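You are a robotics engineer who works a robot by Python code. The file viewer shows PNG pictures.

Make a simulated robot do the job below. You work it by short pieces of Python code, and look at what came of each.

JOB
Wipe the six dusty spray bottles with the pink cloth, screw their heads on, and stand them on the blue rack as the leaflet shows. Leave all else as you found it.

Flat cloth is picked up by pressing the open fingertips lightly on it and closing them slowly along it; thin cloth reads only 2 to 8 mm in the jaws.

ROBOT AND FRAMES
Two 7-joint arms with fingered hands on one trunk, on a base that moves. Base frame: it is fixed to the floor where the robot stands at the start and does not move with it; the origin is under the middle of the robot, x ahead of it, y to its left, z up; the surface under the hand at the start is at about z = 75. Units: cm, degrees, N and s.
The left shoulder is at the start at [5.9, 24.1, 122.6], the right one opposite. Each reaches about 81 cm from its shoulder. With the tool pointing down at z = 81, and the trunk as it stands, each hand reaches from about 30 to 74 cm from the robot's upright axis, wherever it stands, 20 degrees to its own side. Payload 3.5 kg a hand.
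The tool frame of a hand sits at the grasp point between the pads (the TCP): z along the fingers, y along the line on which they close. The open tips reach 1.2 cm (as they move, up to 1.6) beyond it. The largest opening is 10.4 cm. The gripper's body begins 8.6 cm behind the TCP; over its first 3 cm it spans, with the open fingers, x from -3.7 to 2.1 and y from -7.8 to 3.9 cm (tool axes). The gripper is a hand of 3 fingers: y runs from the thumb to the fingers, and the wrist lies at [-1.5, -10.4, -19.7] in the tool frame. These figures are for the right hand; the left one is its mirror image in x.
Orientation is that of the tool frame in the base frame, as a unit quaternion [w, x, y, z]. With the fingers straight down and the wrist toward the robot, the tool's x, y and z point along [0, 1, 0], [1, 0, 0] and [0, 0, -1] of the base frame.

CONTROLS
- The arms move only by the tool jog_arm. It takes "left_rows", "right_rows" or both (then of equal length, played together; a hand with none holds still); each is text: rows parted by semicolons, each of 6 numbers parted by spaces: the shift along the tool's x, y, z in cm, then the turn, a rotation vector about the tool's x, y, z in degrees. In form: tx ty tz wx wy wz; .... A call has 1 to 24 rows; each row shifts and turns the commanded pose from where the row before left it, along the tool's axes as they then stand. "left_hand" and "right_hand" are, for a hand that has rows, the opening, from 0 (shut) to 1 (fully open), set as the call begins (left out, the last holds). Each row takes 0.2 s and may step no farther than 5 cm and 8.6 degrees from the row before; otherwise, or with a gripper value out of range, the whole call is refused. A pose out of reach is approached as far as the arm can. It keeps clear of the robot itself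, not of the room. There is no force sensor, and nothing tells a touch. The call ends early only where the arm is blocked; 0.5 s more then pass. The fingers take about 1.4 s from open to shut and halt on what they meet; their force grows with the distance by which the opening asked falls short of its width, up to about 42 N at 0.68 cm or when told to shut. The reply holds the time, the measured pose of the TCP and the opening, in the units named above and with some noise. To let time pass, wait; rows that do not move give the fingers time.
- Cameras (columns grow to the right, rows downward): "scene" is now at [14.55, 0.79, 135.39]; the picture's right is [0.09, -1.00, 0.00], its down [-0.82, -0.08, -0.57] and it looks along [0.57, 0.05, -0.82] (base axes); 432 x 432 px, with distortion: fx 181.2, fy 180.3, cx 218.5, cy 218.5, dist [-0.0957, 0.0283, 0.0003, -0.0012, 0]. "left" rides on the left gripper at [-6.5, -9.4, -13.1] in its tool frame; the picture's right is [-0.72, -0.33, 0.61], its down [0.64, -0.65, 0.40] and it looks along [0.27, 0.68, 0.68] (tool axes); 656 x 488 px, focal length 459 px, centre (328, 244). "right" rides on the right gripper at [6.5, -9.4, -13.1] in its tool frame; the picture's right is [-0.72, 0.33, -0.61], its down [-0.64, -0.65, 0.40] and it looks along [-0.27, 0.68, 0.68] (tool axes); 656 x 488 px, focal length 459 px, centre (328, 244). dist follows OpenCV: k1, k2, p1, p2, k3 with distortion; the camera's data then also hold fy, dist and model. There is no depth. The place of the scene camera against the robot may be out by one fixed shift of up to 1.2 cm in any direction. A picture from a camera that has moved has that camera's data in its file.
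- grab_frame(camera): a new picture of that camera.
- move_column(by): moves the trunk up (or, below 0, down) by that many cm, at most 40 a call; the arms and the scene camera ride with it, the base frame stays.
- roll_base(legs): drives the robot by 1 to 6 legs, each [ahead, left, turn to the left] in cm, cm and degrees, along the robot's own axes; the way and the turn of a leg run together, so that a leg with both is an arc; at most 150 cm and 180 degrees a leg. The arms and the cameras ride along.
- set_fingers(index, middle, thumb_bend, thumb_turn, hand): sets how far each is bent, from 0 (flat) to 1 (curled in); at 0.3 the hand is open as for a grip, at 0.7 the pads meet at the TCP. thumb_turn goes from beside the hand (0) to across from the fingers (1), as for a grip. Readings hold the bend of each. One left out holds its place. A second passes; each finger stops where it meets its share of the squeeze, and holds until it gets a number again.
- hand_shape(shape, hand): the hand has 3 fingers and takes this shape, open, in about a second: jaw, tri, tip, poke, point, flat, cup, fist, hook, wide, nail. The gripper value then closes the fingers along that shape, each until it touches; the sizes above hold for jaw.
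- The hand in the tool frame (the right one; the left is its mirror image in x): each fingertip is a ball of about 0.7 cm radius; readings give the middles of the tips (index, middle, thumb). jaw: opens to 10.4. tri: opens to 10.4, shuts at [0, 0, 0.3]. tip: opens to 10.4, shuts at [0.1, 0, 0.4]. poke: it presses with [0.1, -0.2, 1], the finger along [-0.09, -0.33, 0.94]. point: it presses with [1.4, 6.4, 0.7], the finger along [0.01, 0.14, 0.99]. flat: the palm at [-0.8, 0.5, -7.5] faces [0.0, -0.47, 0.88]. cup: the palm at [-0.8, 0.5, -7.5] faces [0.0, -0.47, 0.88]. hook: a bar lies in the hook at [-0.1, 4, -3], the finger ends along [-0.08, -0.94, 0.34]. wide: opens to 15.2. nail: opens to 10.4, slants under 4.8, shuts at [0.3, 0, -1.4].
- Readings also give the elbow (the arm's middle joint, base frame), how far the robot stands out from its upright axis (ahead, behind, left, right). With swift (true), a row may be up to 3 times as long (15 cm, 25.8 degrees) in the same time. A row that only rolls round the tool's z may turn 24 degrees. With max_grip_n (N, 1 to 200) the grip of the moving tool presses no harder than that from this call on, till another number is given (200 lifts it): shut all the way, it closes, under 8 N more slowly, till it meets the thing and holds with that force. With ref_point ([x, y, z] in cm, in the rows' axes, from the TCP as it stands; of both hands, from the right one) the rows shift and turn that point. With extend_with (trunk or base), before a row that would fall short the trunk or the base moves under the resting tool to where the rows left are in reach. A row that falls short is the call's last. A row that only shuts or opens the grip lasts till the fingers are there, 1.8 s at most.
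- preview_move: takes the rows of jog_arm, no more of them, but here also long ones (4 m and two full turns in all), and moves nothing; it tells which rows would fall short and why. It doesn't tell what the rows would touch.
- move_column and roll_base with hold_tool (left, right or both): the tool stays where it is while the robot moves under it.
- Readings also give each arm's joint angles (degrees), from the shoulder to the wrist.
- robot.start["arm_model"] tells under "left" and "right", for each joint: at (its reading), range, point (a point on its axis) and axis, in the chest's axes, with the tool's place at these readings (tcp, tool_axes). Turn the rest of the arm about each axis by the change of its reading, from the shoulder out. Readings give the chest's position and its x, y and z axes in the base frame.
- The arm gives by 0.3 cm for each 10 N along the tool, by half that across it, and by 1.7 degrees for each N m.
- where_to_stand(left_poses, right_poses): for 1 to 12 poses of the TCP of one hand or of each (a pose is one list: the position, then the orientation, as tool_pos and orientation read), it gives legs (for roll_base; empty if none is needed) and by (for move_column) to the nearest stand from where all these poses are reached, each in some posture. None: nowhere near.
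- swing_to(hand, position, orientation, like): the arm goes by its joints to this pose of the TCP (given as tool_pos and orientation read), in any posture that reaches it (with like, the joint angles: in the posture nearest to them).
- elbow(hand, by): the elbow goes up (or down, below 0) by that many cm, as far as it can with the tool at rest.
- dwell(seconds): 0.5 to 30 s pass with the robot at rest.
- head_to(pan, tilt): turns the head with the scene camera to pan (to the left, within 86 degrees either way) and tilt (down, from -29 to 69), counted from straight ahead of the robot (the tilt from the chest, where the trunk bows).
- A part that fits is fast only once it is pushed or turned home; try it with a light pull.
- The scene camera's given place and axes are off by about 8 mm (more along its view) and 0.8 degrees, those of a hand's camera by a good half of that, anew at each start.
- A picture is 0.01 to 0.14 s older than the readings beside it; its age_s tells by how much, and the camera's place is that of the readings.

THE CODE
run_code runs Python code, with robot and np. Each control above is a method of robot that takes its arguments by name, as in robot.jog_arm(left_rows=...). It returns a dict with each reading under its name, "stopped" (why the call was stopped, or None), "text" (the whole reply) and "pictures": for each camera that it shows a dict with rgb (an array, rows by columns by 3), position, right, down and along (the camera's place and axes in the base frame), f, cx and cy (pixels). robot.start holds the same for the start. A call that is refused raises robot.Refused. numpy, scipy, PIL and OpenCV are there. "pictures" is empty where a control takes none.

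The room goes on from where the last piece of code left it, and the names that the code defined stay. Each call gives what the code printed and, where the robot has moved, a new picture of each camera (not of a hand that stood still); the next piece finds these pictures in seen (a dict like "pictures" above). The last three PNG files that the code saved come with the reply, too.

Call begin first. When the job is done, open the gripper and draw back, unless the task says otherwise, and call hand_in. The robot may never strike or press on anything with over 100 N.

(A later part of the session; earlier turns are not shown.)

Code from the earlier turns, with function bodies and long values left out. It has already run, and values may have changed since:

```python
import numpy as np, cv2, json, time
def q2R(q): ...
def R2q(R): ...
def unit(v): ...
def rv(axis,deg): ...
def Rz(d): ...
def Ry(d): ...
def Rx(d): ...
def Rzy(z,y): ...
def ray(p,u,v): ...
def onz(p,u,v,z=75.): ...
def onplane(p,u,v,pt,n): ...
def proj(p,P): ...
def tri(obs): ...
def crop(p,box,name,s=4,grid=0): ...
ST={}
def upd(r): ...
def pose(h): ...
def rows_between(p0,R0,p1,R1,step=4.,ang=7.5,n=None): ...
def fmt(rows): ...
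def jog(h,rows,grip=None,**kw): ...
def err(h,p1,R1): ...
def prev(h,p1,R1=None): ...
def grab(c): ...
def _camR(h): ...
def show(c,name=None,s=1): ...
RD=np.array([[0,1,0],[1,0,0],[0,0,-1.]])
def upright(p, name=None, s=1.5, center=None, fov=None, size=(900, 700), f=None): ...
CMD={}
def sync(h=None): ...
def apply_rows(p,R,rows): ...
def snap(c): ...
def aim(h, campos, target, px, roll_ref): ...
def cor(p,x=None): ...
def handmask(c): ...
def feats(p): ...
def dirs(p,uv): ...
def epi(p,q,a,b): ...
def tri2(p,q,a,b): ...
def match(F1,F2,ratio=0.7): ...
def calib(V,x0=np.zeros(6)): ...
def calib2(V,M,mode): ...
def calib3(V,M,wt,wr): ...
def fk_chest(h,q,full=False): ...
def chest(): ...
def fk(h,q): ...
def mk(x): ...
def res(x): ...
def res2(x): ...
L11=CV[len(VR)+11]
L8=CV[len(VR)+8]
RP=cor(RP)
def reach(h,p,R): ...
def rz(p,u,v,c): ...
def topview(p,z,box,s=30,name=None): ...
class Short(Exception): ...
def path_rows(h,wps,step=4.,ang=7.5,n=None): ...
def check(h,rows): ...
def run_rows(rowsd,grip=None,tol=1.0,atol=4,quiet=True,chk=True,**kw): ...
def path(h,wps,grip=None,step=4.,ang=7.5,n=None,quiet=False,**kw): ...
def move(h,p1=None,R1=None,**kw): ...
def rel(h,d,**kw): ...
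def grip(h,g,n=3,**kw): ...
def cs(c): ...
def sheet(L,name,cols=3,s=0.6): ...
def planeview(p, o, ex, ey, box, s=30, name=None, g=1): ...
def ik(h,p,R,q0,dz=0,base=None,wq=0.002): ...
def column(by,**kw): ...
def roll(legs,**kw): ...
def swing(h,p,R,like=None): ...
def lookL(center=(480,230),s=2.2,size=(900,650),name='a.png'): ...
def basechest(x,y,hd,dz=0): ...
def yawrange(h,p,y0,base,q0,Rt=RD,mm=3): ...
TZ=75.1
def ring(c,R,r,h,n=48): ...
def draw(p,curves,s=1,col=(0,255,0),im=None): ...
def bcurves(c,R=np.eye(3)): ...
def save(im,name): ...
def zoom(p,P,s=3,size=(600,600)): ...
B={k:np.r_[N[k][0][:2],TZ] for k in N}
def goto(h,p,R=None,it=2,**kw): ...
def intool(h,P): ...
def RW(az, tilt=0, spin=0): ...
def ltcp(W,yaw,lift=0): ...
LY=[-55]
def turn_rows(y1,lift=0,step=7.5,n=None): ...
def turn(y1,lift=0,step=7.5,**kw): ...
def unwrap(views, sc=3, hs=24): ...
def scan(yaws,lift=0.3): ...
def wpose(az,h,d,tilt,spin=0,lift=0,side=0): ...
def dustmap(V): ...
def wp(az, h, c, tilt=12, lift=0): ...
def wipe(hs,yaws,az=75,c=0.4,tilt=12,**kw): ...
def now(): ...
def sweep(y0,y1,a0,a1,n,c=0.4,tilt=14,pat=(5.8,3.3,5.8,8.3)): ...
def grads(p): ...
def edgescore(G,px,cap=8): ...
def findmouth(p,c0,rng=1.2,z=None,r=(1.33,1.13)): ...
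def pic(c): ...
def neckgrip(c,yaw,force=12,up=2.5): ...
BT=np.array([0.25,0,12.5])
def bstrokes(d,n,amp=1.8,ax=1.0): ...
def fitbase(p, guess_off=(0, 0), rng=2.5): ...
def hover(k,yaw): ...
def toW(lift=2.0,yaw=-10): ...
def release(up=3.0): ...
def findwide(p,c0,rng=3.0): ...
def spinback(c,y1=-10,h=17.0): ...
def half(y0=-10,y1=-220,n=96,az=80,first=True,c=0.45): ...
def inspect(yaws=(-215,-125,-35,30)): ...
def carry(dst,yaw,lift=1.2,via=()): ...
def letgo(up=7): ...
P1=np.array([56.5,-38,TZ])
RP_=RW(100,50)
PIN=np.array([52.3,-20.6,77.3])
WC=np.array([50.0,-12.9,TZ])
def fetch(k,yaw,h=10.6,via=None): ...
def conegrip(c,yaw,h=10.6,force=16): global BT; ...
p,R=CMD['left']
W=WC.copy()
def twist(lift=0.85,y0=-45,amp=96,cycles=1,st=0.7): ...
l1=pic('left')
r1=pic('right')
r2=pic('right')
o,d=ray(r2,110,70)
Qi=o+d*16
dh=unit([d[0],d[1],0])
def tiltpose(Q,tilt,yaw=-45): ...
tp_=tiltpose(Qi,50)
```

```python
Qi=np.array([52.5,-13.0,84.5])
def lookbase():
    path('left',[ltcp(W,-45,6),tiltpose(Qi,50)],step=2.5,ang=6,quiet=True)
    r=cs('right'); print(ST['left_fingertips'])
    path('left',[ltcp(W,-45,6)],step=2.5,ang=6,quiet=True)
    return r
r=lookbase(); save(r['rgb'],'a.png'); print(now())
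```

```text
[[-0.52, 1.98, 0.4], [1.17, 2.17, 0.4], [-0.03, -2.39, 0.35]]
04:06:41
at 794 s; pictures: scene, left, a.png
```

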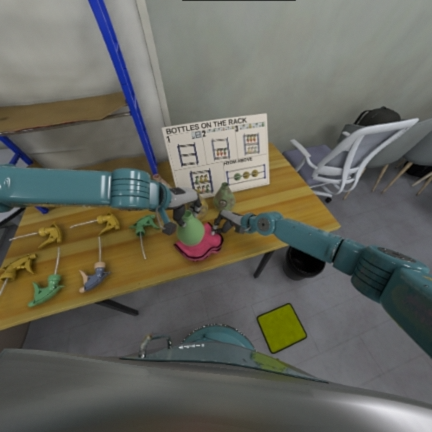

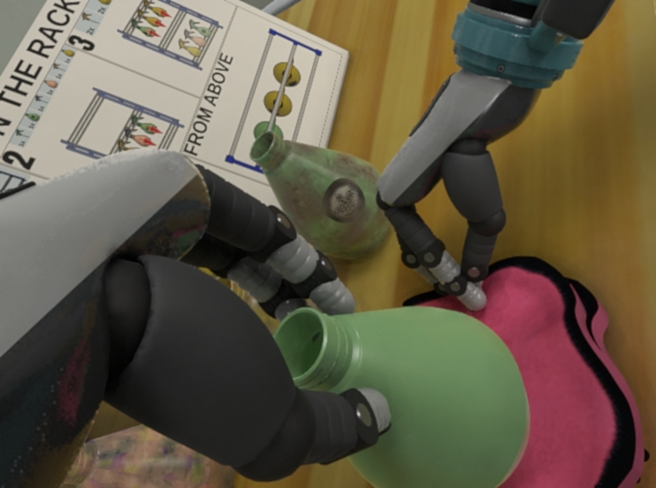

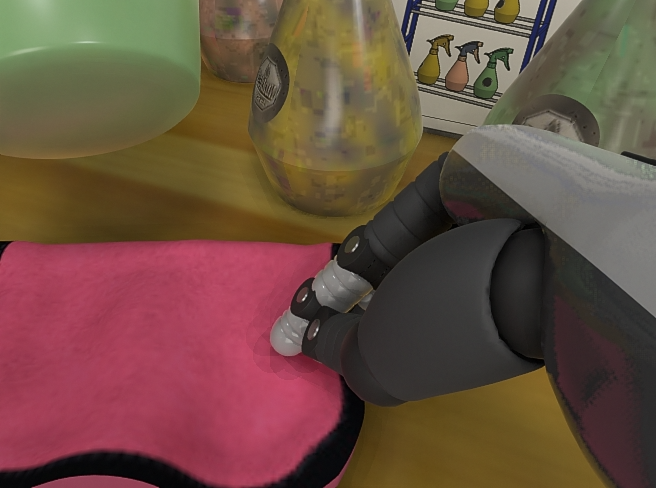

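```python
def unpin(): path('right',[(PIN+[0,0,3],RP_),([46,-32,90],RP_),([44,-48,96],RW(80,50))],quiet=True)
def pin():
    path('right',[([47,-30,88],RP_),(PIN+[0,0,2.5],RP_)],quiet=True); sync()
    move('right',PIN-[0,0,0.2],step=1,quiet=True)
turn(-45,3)
unpin()
path('left',[ltcp(np.array([52,-27,TZ]),-50,3),ltcp(P1,-55,2),ltcp(P1,-55,0.3)],step=2.5,quiet=True); LY[0]=-55
letgo(); B['g1']=P1.copy()
b=pic('left')
a=fetch('g2',-45)
sheet([draw(b,bcurves(P1)),draw(a,bcurves(B['g2'])),pic('left')],'a.png',cols=3,s=0.7); print(now())
```

```text
mouth [ 65.46 -26.9   75.1 ] 15.651716877475035
left gap 3.27 tips [[-0.56, 2.31, 0.36], [1.09, 2.43, 0.39], [0.03, -2.58, 0.36]] bend [0.57, 0.57, 0.56, 1.0]
bottle in tool [ 0.1  -0.03 10.55]
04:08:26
at 813 s; pictures: scene, right, left, a.png
```

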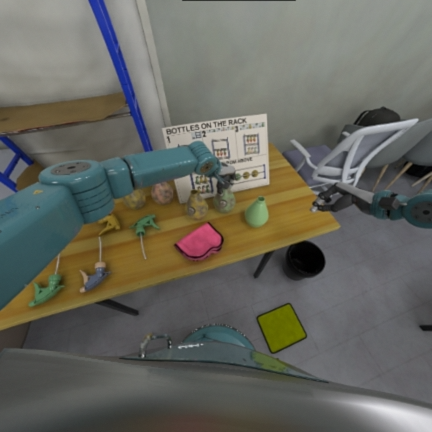

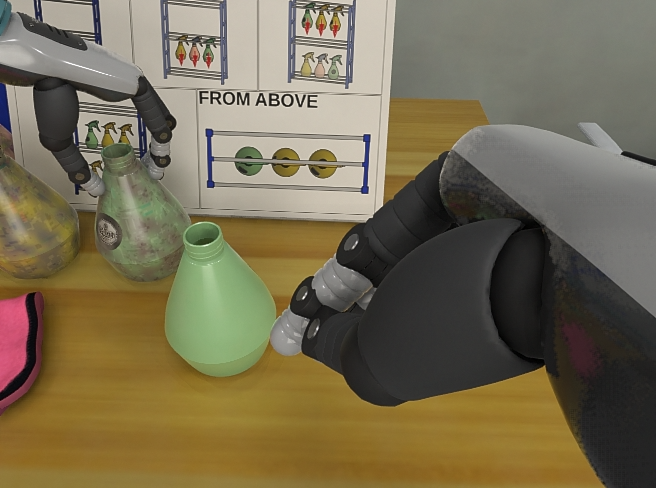

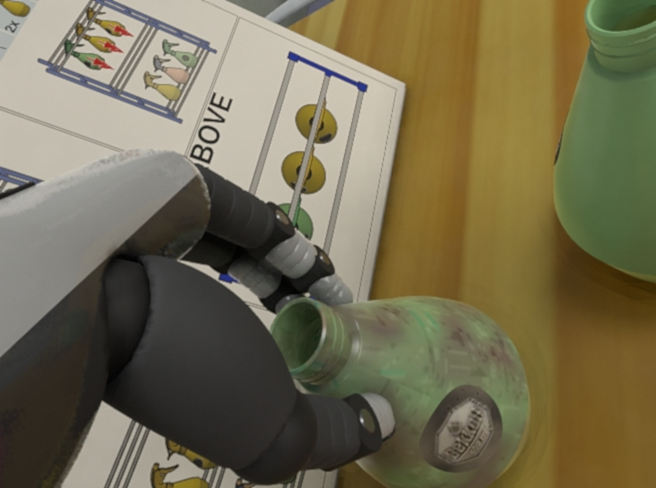

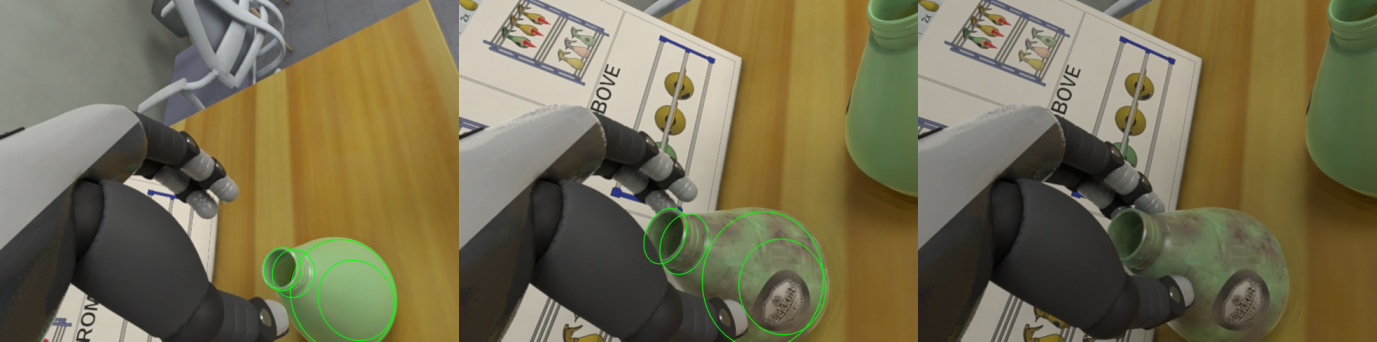

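```python
def tocloth(via,lift=3.3):
    p,R=CMD['left']; y0=LY[0]
    path('left',[(p+[0,0,lift],R)]+[ltcp(np.r_[v,TZ],(y0-45)/2,lift) for v in via]+[ltcp(WC,-45,lift)],step=3,quiet=True); LY[0]=-45
def rub():
    turn(-45,1.5); turn(-45,0.85)
    twist(cycles=2)
    l=pic('left'); turn(-45,3.3); return l
def putback(dst,yaw,via,lift=3.3):
    path('left',[ltcp(np.r_[v,TZ],(yaw-45)/2,lift) for v in via]+[ltcp(dst,yaw,2),ltcp(dst,yaw,0.15)],step=2.5,quiet=True); LY[0]=yaw
    letgo(); return draw(pic('left'),bcurves(dst))
tocloth([[55,-26]]); pin()
l=rub(); unpin()
b=putback(B['g2'],-45,[[55,-26]])
a=fetch('y2',-35)
sheet([l,b,pic('left')],'a.png',cols=3,s=0.7); print(now())
```

```text
Lerr [-0.06 -0.17  0.19] [[-0.79, 2.27, 0.43], [1.07, 2.16, 0.29], [0.02, -2.48, 0.31]] Rerr [-0.17 -0.06  0.04]
Lerr [-0.06 -0.1   0.45] [[-0.66, 2.2, 0.38], [1.11, 2.09, 0.33], [-0.14, -2.43, 0.21]] Rerr [-0.17 -0.06  0.03]
mouth [ 63.85 -15.52  75.1 ] 15.508008045868372
left gap 3.43 tips [[-0.56, 2.31, 0.43], [1.11, 2.39, 0.48], [-0.01, -2.65, 0.37]] bend [0.58, 0.57, 0.56, 1.0]
bottle in tool [ 0.24 -0.01 10.66]
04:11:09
at 849 s; pictures: scene, left, a.png
```

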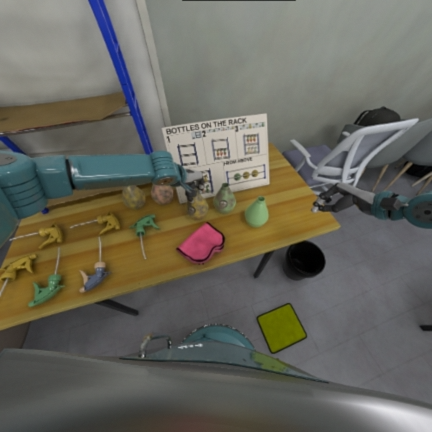

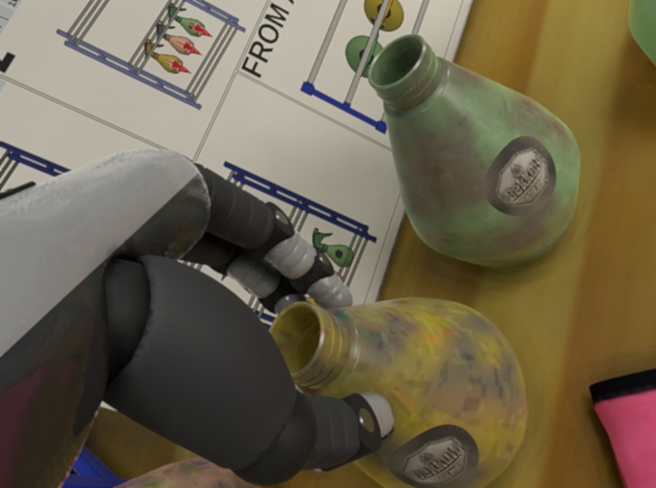

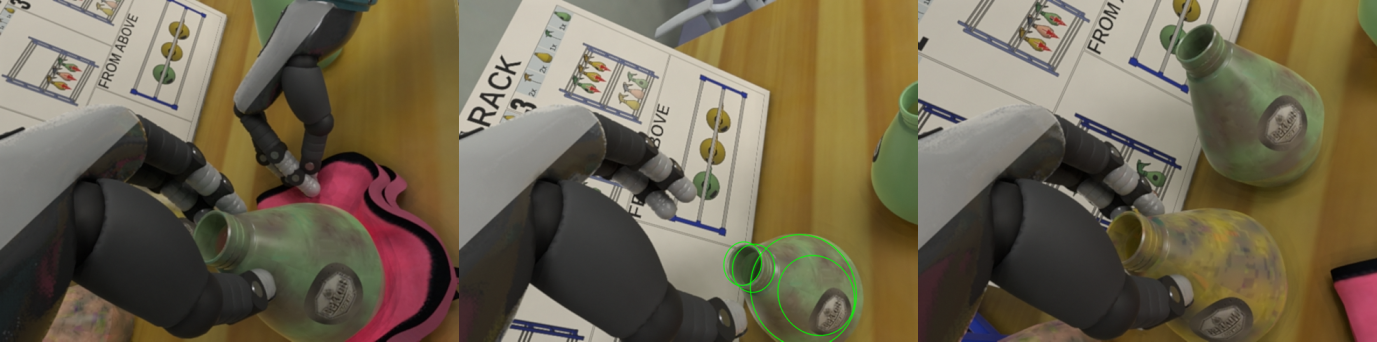

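```python
ps=pic('scene')
path('right',[([47,-30,88],RP_)],quiet=True)
pr=cs('right')
sheet([topview(pr,76.3,(36,60,-30,-2),24),topview(ps,76.3,(36,60,-30,-2),24)],'a.png',cols=2,s=1)
```

```text
at 852 s; pictures: scene, right, a.png
```

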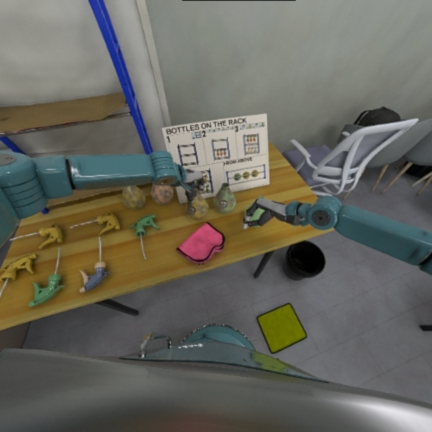

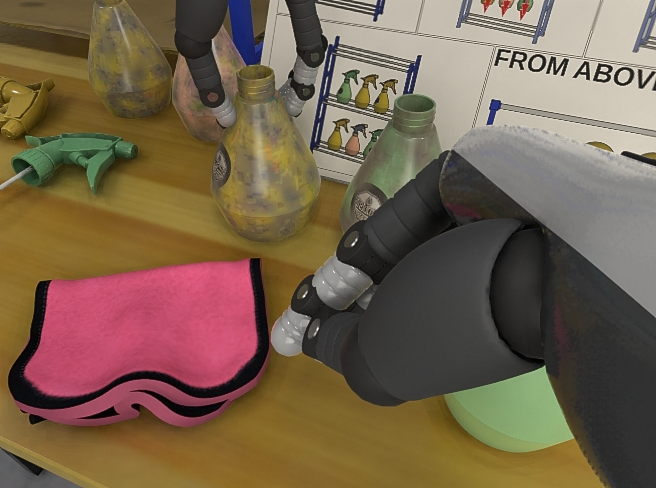

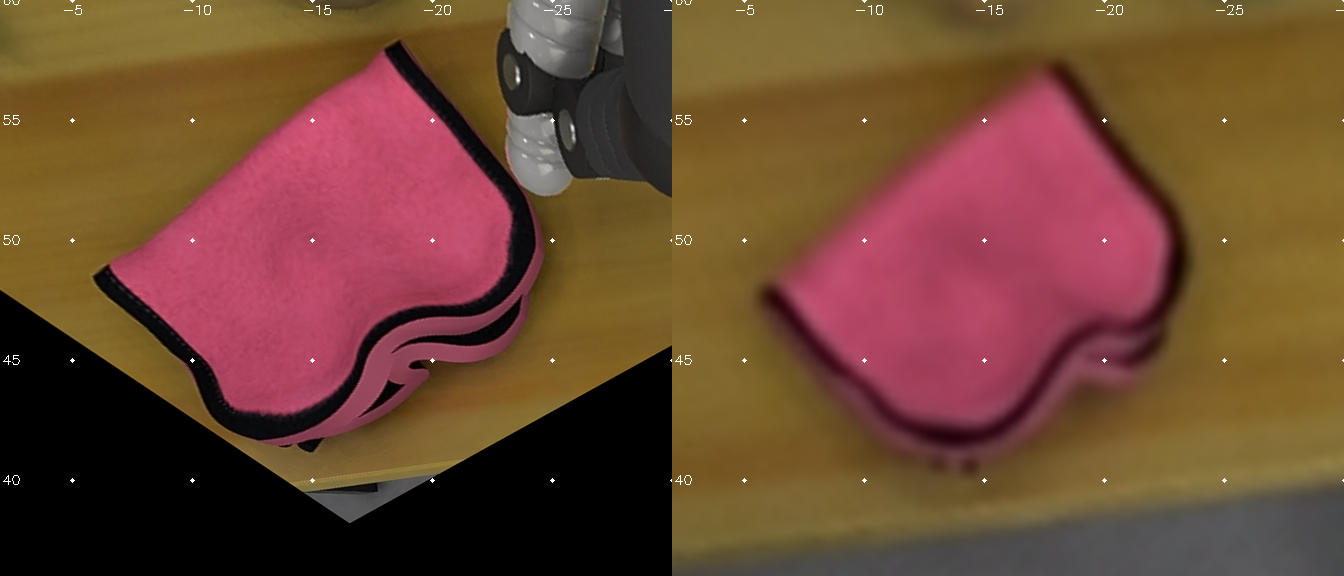

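```python
WC=np.array([49.2,-13.5,TZ]); W=WC.copy(); PIN=np.array([52.6,-20.6,77.2])
def rub(rev=True):
    y=-110 if rev else -45
    turn(y,3.3,step=8.4); turn(y,1.5); turn(y,0.9)
    twist(0.9,y,-96 if rev else 96,cycles=2)
    l=pic('left'); turn(y,3.3); turn(-45,3.3,step=8.4); return l
tocloth([]); pin()
l=rub()
b=putback(B['y2'],-35,[[56,-12.5]])
a=fetch('p',-20,via=[([66,-8,94],Rz(-25)@RD)])
sheet([l,b,pic('left')],'a.png',cols=3,s=0.7); print(now(),ST['left_joint angles'])
```

```text
Lerr [-0.12 -0.14 -0.04] [[-0.83, 0.17, 0.24], [1.1, 0.21, 0.33], [0.1, -0.22, 0.22]] Rerr [-0.12 -0.12  0.07]
Lerr [ 0.07 -0.12 -0.05] [[-0.83, 0.17, 0.24], [1.1, 0.21, 0.33], [0.1, -0.22, 0.22]] Rerr [-0.13 -0.13  0.07]
mouth [74.41 -1.94 75.1 ] 15.705679016134505
left gap 3.49 tips [[-0.61, 2.27, 0.38], [1.1, 2.37, 0.43], [-0.03, -2.84, 0.3]] bend [0.58, 0.57, 0.55, 1.0]
bottle in tool [ 0.06 -0.15 10.51]
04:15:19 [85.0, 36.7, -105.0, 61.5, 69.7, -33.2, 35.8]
at 889 s; pictures: scene, right, left, a.png
```

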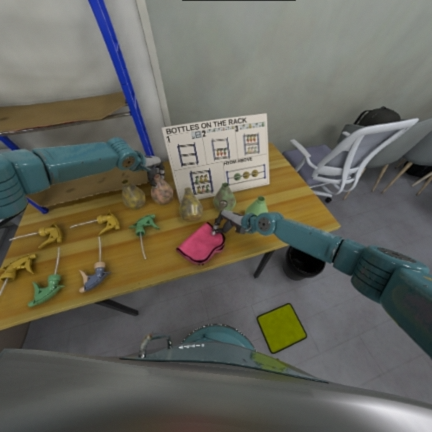

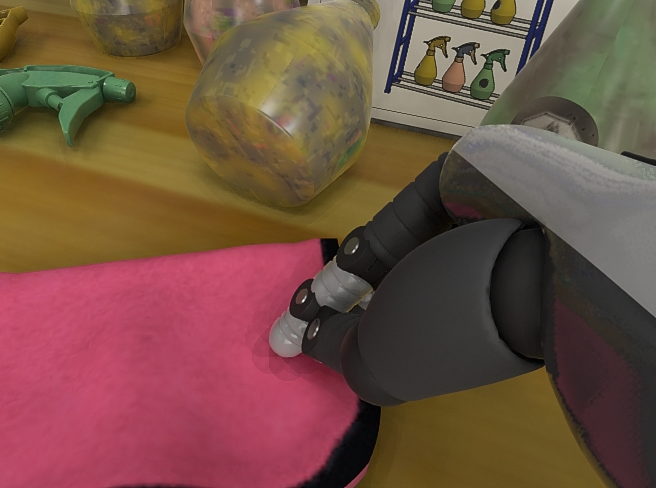

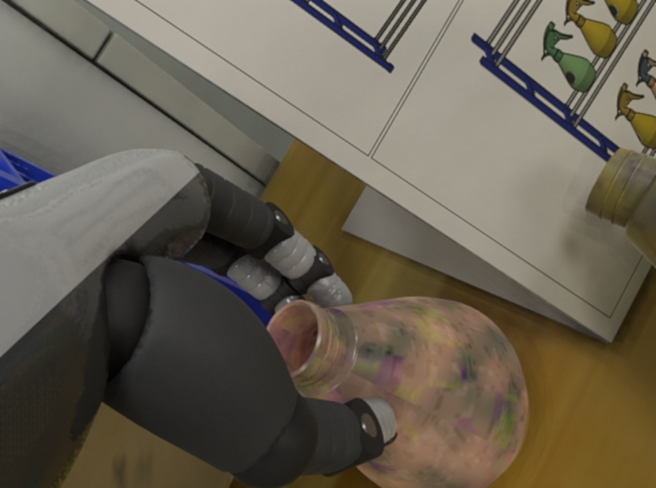

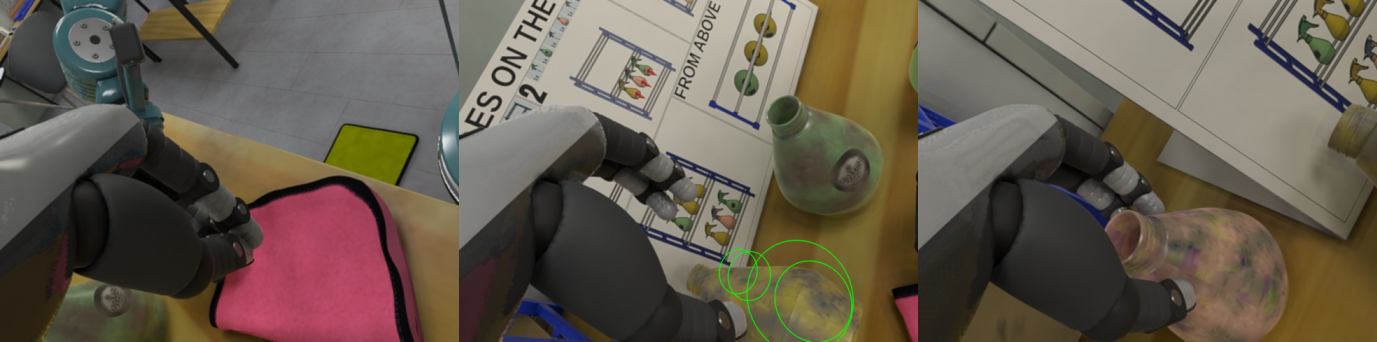

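```python
letgo(9)
la=cs('left')
path('left',[([66,-8,99],Rz(-30)@RD),([60,-6,97],Rz(-50)@RD)],quiet=True)
lb=cs('left'); pr=pic('right')
mk_=[np.array([70.24,-8.69,75.38])]+bcurves(B['p'])
save(draw(la,mk_,s=1.5),'a.png'); save(draw(lb,mk_,s=1.5),'b.png'); save(draw(pr,mk_,s=1.5),'c.png')
```

```text
at 897 s; pictures: scene, left, a.png, b.png, c.png
```

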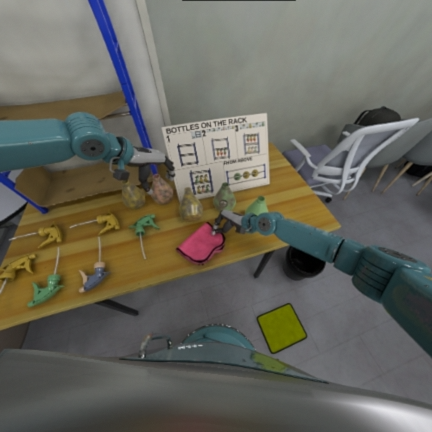

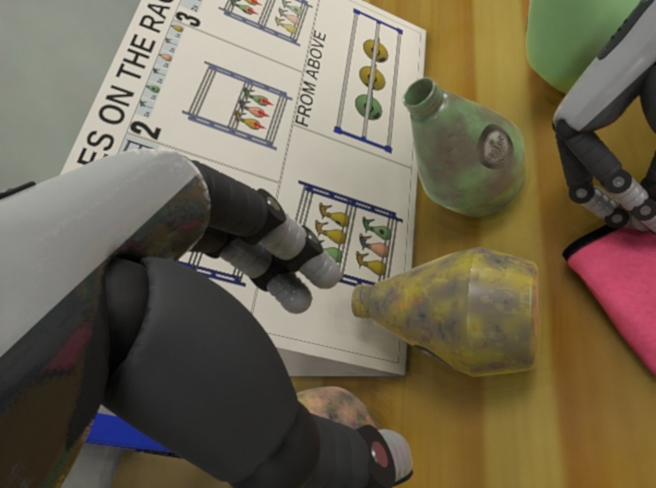

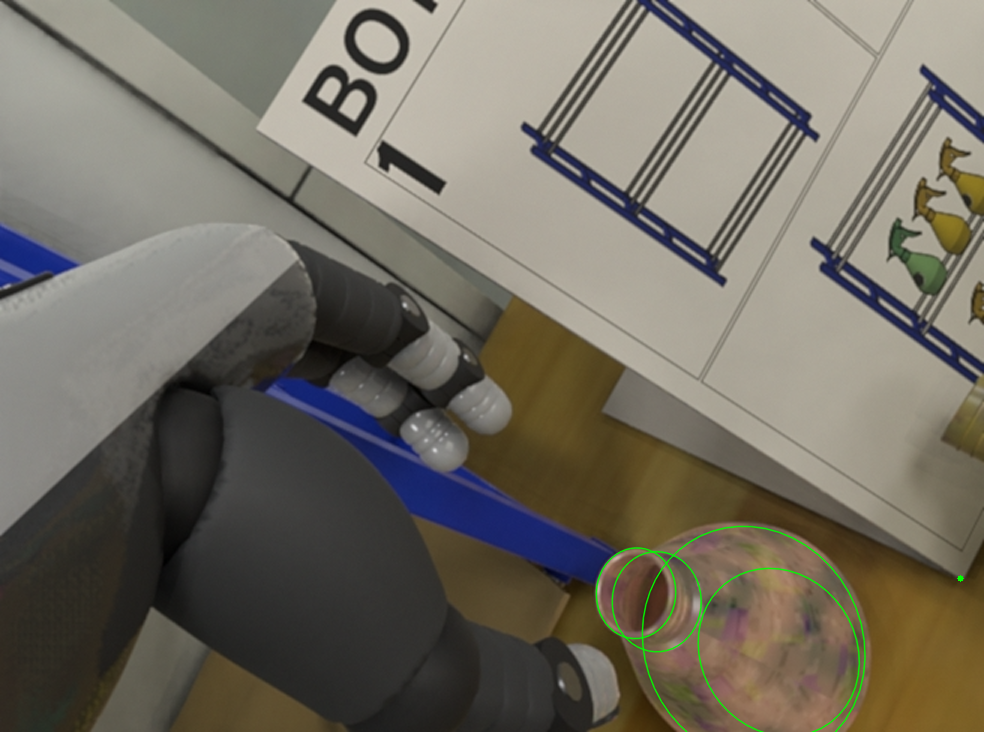

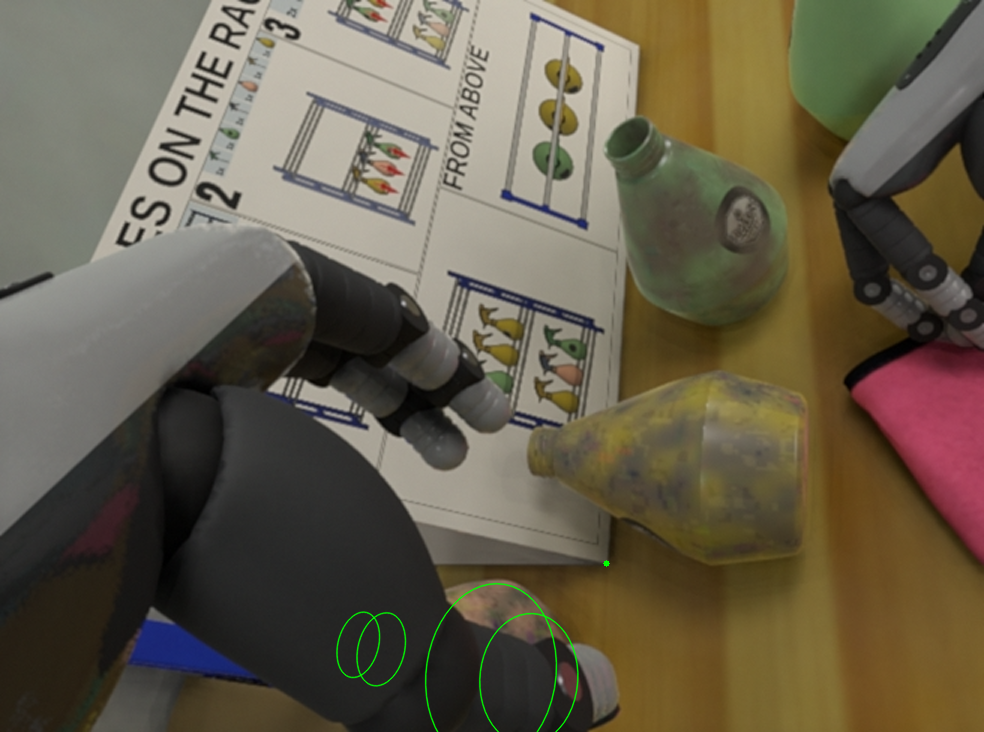

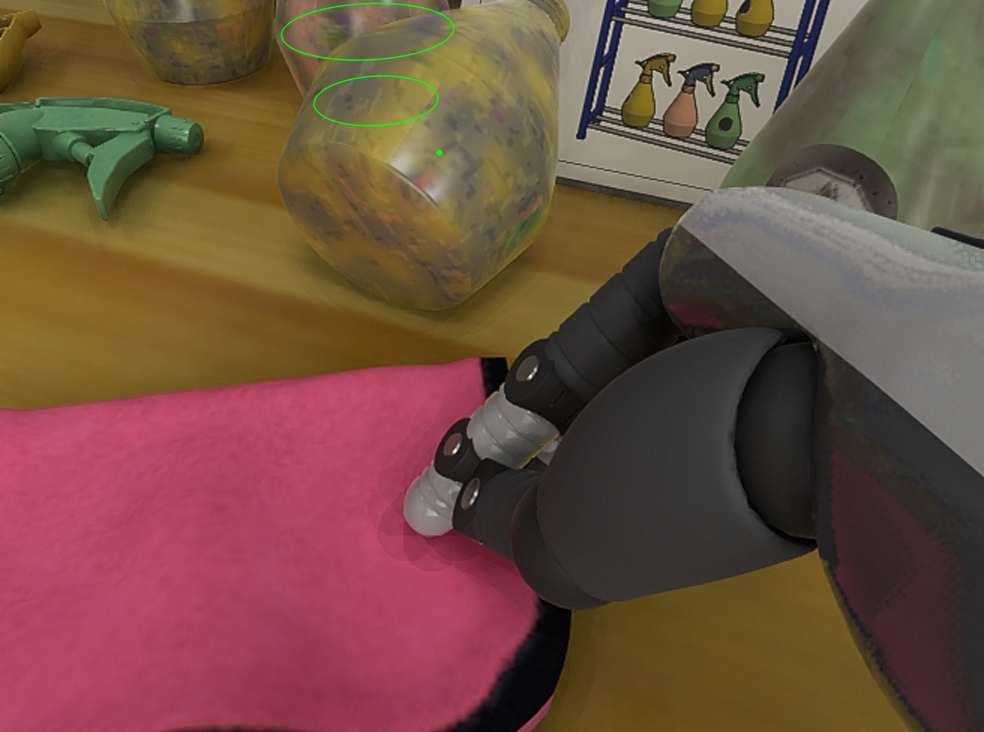

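```python
lib13=r'''
from scipy.optimize import minimize
PROF2=[(3.55,0.05),(4.45,3.65),(4.2,5.0),(2.75,8.8),(1.58,11.45),(1.33,11.6),(1.33,12.9)]
def axR(a):
    a=unit(a); y=np.cross(a,[1,0,0]) if abs(a[0])<0.9 else np.cross(a,[0,1,0]); return Rzy(a,y)
def outline(p,c,a):
    R=axR(a); o=R.T@(p['position']-c); rho=np.hypot(o[0],o[1]); ph=np.arctan2(o[1],o[0]); out=[]
    for sg in(-1,1):
        for (r0,h0),(r1,h1) in zip(PROF2[:-1],PROF2[1:]):
            if h1-h0<0.5: continue
            k=(r1-r0)/(h1-h0); cs_=(r0+k*(o[2]-h0))/rho
            if abs(cs_)>=1: continue
            t=ph+sg*np.arccos(cs_); hh=np.linspace(h0,h1,max(3,int((h1-h0)*3))); rr=r0+k*(hh-h0)
            out.append(np.column_stack([rr*np.cos(t),rr*np.sin(t),hh])@R.T+c)
    return out
def bdraw(p,c,a,s=1,im=None):
    R=axR(a); return draw(p,outline(p,c,a)+[ring(c,R,*PROF2[0]),ring(c,R,*PROF2[-1])],s=s,im=im)
'''
open('/workdir/lib13.py','w').write(lib13); exec(lib13)
mo,e1=tri([(lb,355,301),(pr,366,8)]); ba,e2=tri([(lb,535,316),(pr,248,152)])
print(mo,e1,ba,e2,np.linalg.norm(mo-ba)); ax=unit(mo-ba); print(ax,np.degrees(np.arccos(ax[2])))
sheet([bdraw(lb,ba,ax),bdraw(pr,ba,ax)],'a.png',cols=2,s=1)
print('leaf TL',tri([(la,258/1.5,128/1.5),(L11,216,143),(L8,215,94)]))
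print('leaf BR',tri([(lb,638/1.5,46/1.5),(RP,329,255)]))
```

```text
[ 72.06 -13.16  81.68] [0.11, 0.11] [ 59.15 -13.33  78.54] [0.12, 0.12] 13.284961642251371
[0.97 0.01 0.24] 76.31230218821008
leaf TL (array([ 84.97,  -7.02, 101.37]), [0.02, 0.02, 0.0])
leaf BR (array([ 75.13, -50.19,  75.6 ]), [0.32, 0.32])
at 897 s; pictures: a.png
```

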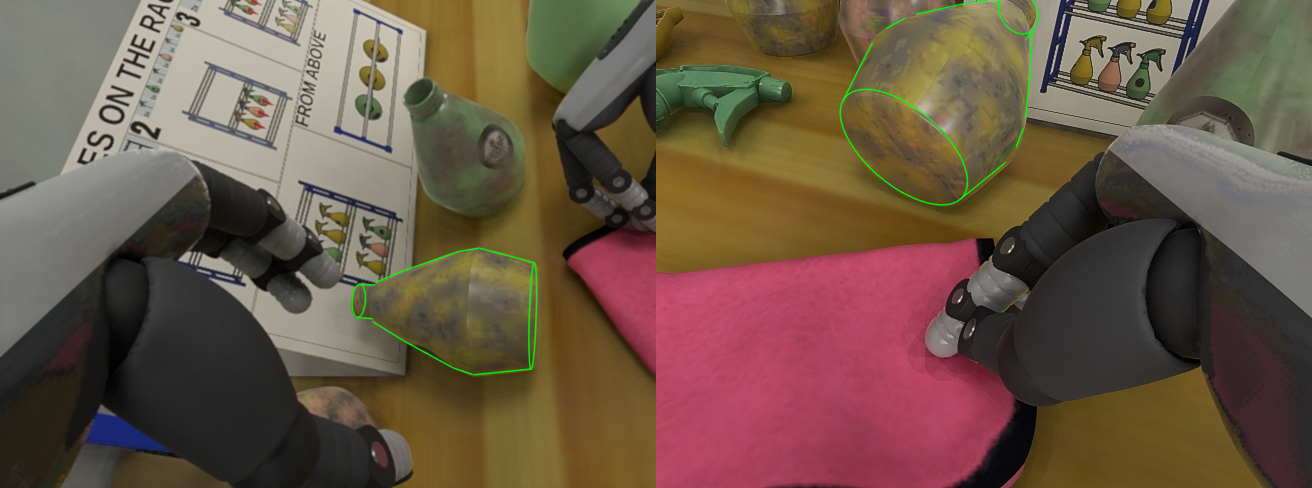

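```python
unpin()
ba2=mo-ax*13.1
bel=ba2+ax*3.75
hd=np.degrees(np.arctan2(ax[1],ax[0]))
RG=Rz(hd-90)@RD
G=bel-RG@[0.25,0,0.05]
print(G,RG)
piv=ba2+3.55*unit(np.array([0,0,-1.])-ax*(-ax[2])); print('pivot',piv)
nrm=unit(np.cross(ax,[0,0,1]))
def arc(a,lift=0.3):
    Q_=rv(nrm,a); return piv+Q_@(G-piv)+[0,0,lift],Q_@RG
print(arc(62))
move('left',G+[0,0,12],RG,grip=1.0,quiet=True)
check('left',path_rows('left',[(G,RG)]+[arc(a) for a in np.linspace(8,62,8)])[0])
move('left',G+[0,0,5.5],RG,quiet=True); sync('left')
a=pic('left'); save(bdraw(a,ba2,ax,s=1.5),'a.png')
```

```text
[ 62.73 -13.28  79.52] [[ 1.    0.01  0.  ]
 [ 0.01 -1.    0.  ]
 [ 0.    0.   -1.  ]]
pivot [ 60.17 -13.32  75.14]
(array([ 57.5 , -13.35,  79.75]), array([[ 0.47,  0.01,  0.88],
       [ 0.01, -1.  ,  0.01],
       [ 0.88,  0.  , -0.47]]))
at 905 s; pictures: scene, right, left, a.png
```

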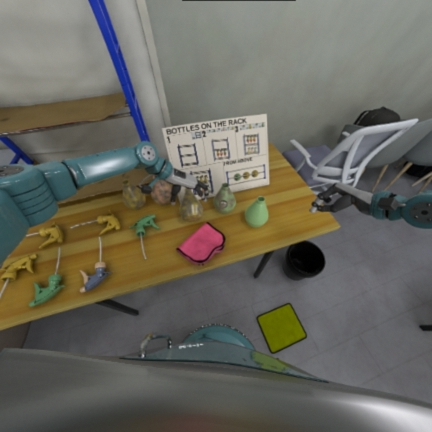

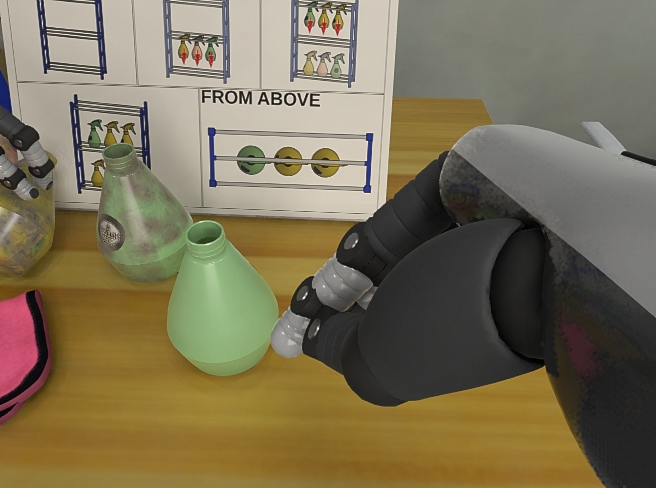

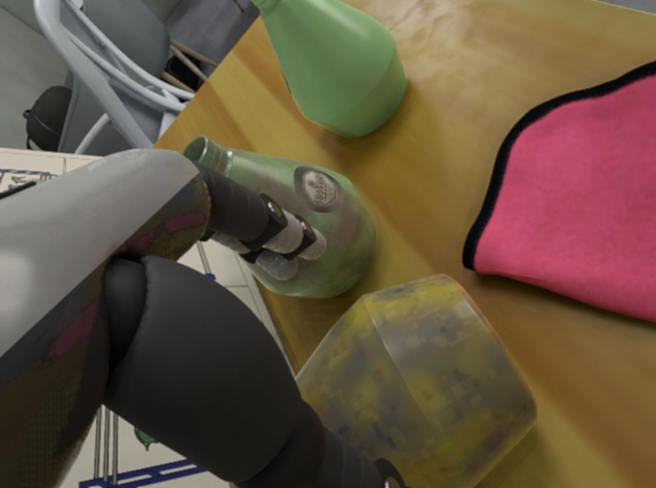

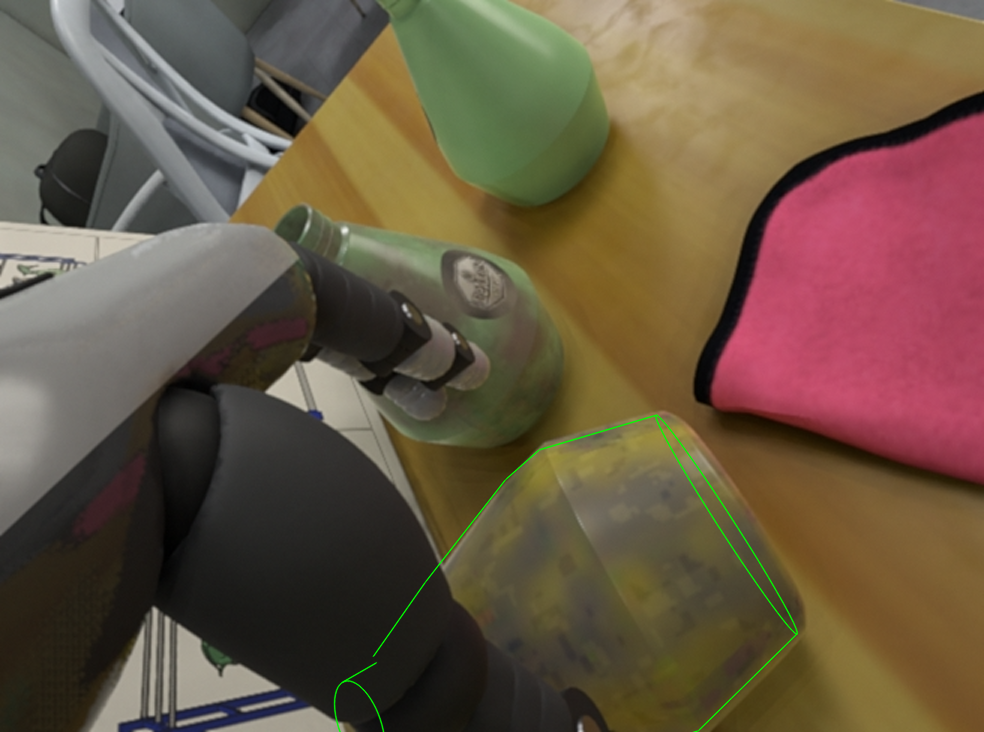

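```python
G=G-[0.1,0,0.1]
goto('left',G,RG,it=1,step=1.5)
grip('left',0.0,n=4,max_grip_n=14)
a=pic('left'); save(bdraw(a,ba2,ax,s=1),'a.png')
```

```text
left goto [ 62.71 -13.41  79.36] err [ 0.08 -0.13 -0.06] 0.2 q [70.6, 25.0, -88.2, 49.1, 115.0, -47.6, -68.8]
left gap 8.93 tips [[-0.56, 5.04, 0.47], [1.07, 4.92, 0.4], [-0.04, -5.01, 0.43]] bend [0.35, 0.38, 0.36, 0.98]
at 913 s; pictures: scene, left, a.png
```

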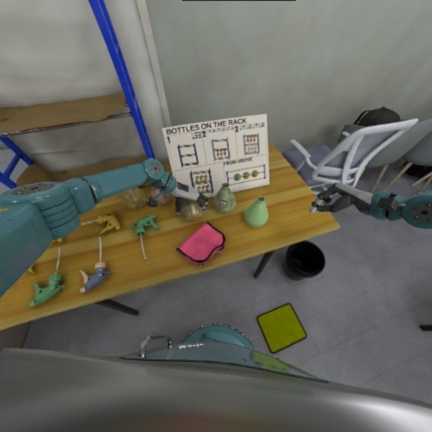

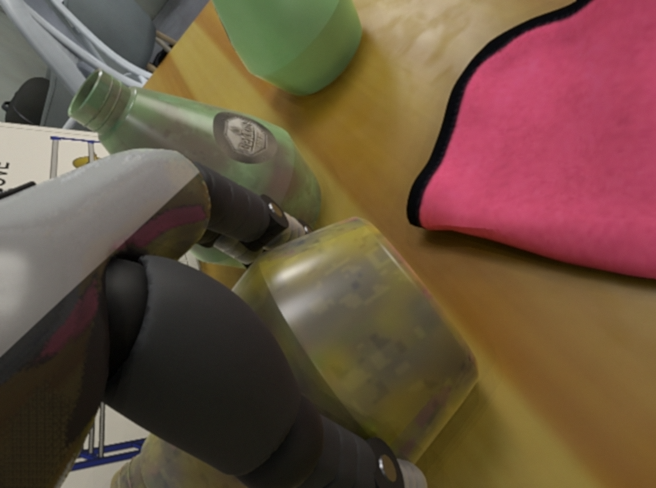

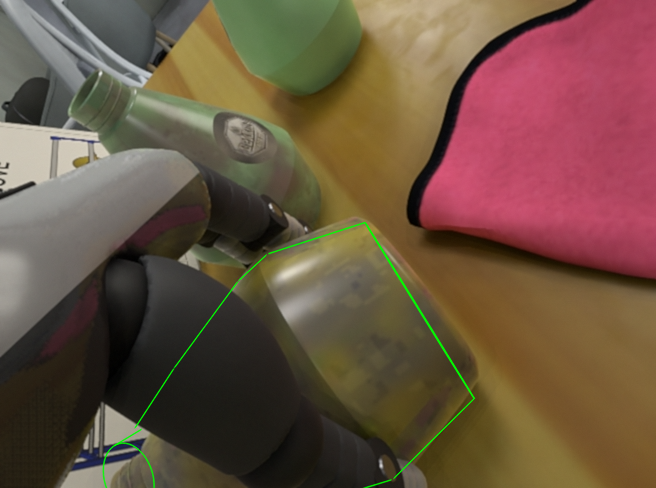

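```python
wps=[]
for a_ in np.linspace(0,66,11):
    p_,R_=arc(a_,0.5); wps.append((p_+np.array([5.0,1.5,0])*max(0,(a_-20)/46),R_))
path('left',wps,n=1)
a=pic('left'); pr=cs('right')
Qr=rv(nrm,66); cb=piv+Qr@(ba2-piv)+[5,1.5,0.5]; ab=Qr@ax
sheet([bdraw(a,cb,ab),bdraw(pr,cb,ab)],'a.png',cols=2,s=1); print(cb,ab,ST['left_finger_gap'])
```

```text
left at [ 62.25 -11.85  79.46] err [-0.    0.   -0.16] 0.1 deg gap 8.75 q [28.5, 34.3, -58.0, 88.4, -38.8, -20.9, 8.5]
[ 61.68 -11.86  76.27] [0.18 0.   0.98] 8.74
at 916 s; pictures: scene, left, a.png
```

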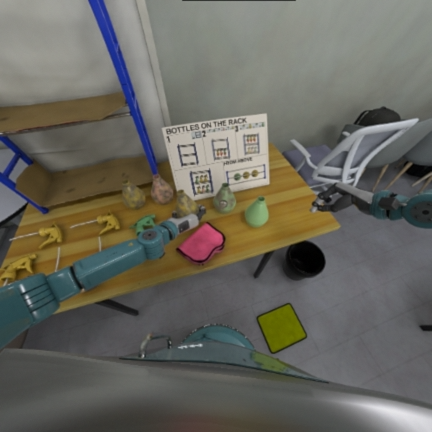

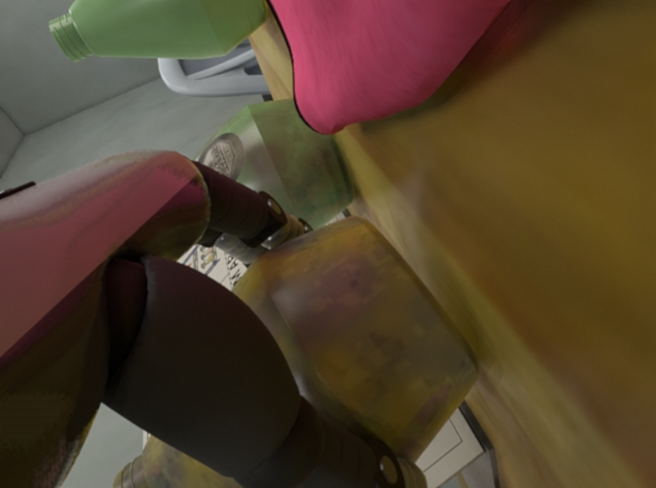

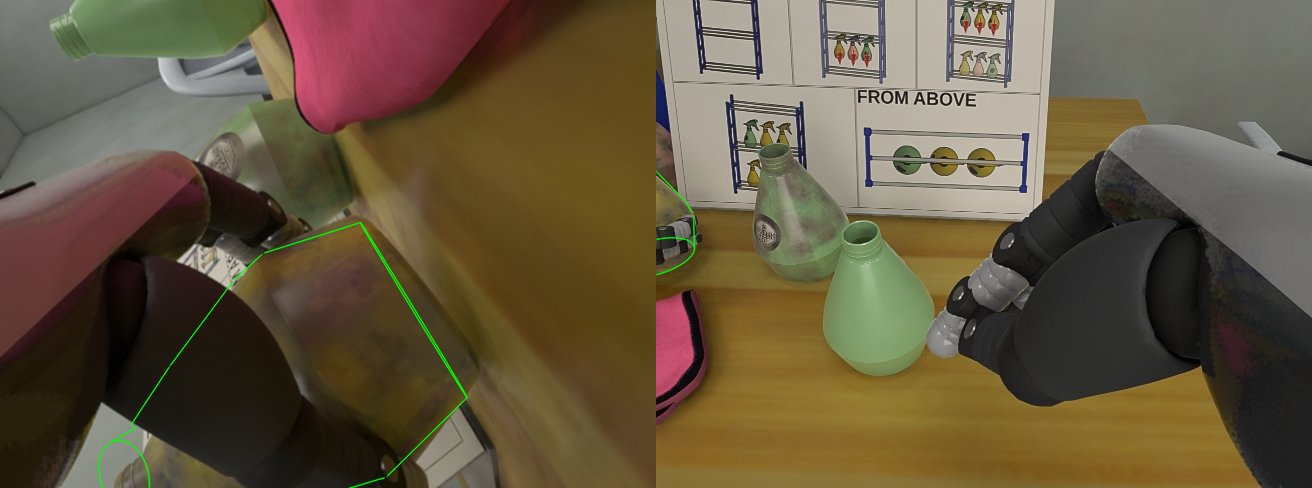

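```python
rel('left',[0,0,-0.15],quiet=True)
grip('left',1.0,n=5)
p,R=CMD['left']
path('left',[(p-R[:,2]*7+[0,0,1],R),(p-R[:,2]*8+[0,0,14],R)],step=2.5,quiet=True)
path('left',[([58,-9,97],Rz(-70)@Ry(0)@RD),([61.6,-11.9,92.6],Rz(-40)@RD)],grip=0.6); LY[0]=-40
a=cs('left'); c,s_=findwide(a,[61.6,-11.9],2); print(c,s_); B['y2']=c
save(draw(a,bcurves(c)),'a.png'); print(now())
```

```text
left gap 9.85 tips [[-0.59, 5.93, 0.3], [1.14, 5.9, 0.37], [0.01, -5.99, -0.01]] bend [0.3, 0.3, 0.16, 0.98]
left at [ 61.55 -12.06  92.33] err [-0.05 -0.16 -0.27] 0.1 deg gap 6.4 q [57.6, 37.6, -54.7, 97.8, 46.2, -67.6, 24.4]
[ 62.18 -11.6   75.1 ] 15.426120080023566
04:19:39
at 929 s; pictures: scene, left, a.png
```

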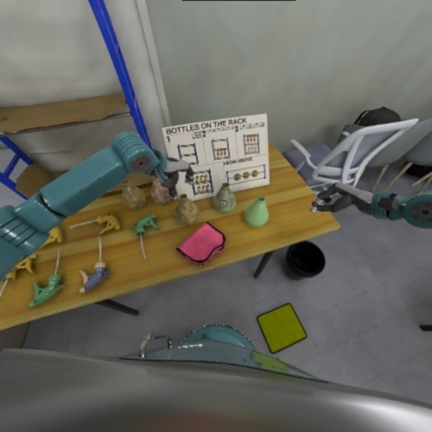

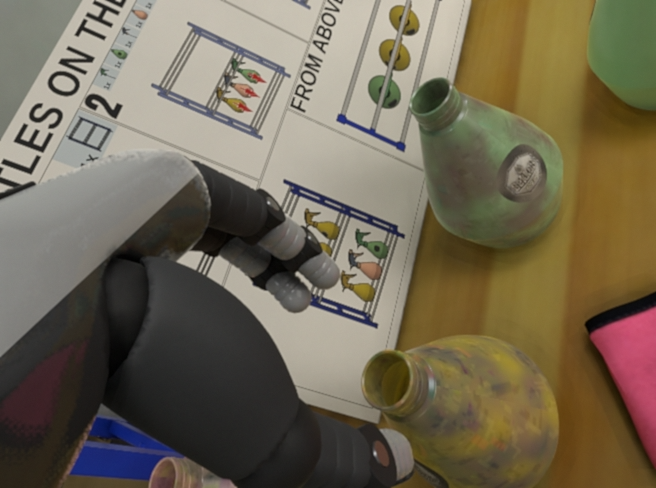

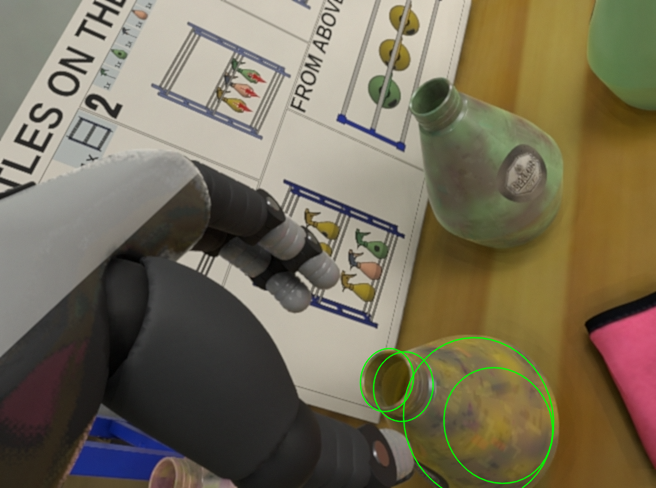

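```python
def held(lo=1.2):
    g=ST['left_finger_gap']
    if g<lo: raise Short('left grip doubtful: %s %s'%(g,ST['left_fingertips']))
def neck(k,yaw,via=None):
    global BT
    R=Rz(yaw)@RD
    path('left',(via or [])+[(B[k]+[0,0,17.5],R)],grip=0.6,quiet=True); LY[0]=yaw
    a,c=conegrip(B[k],yaw,12.5,12); B[k]=c; held(1.45)
    return a
def tocloth(via,lift=3.3):
    p,R=CMD['left']; y0=LY[0]
    path('left',[(p+[0,0,lift],R)],step=1,quiet=True); held()
    path('left',[ltcp(np.r_[v,TZ],(y0-45)/2,lift) for v in via]+[ltcp(WC,-45,lift)],step=2,quiet=True); LY[0]=-45; held()
def rub(rev=True,lift=1.0):
    y=-110 if rev else -45
    turn(y,3.3,step=8.4); held(); turn(y,1.6); turn(y,lift)
    for i in range(2):
        twist(lift,y,-96 if rev else 96,cycles=1,st=0.25); held()
    l=pic('left'); turn(y,1.8); held(); turn(y,3.3); turn(-45,3.3,step=8.4); held(); return l
pin()
a=neck('y2',-40)
tocloth([])
l=rub()
sheet([l,pic('left'),pic('right')],'a.png',cols=3,s=0.7); print(now())
```

```text
mouth [ 62.4  -11.74  75.1 ] 15.507076241500762
left gap 1.67 tips [[-0.7, 1.42, 0.42], [1.03, 1.55, 0.41], [-0.01, -2.02, 0.29]] bend [0.65, 0.64, 0.61, 1.0]
bottle in tool [ 0.44  0.07 12.52]
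Lerr [-0.17 -0.11 -0.08] [[-0.69, 1.33, 0.39], [1.11, 1.43, 0.37], [-0.08, -2.02, 0.29]] Rerr [0.02 0.06 0.01]
Lerr [-0.15 -0.08 -0.1 ] [[-0.69, 1.33, 0.39], [1.11, 1.43, 0.37], [-0.14, -1.87, 0.31]] Rerr [-0.    0.05  0.01]
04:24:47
at 972 s; pictures: scene, right, left, a.png
```

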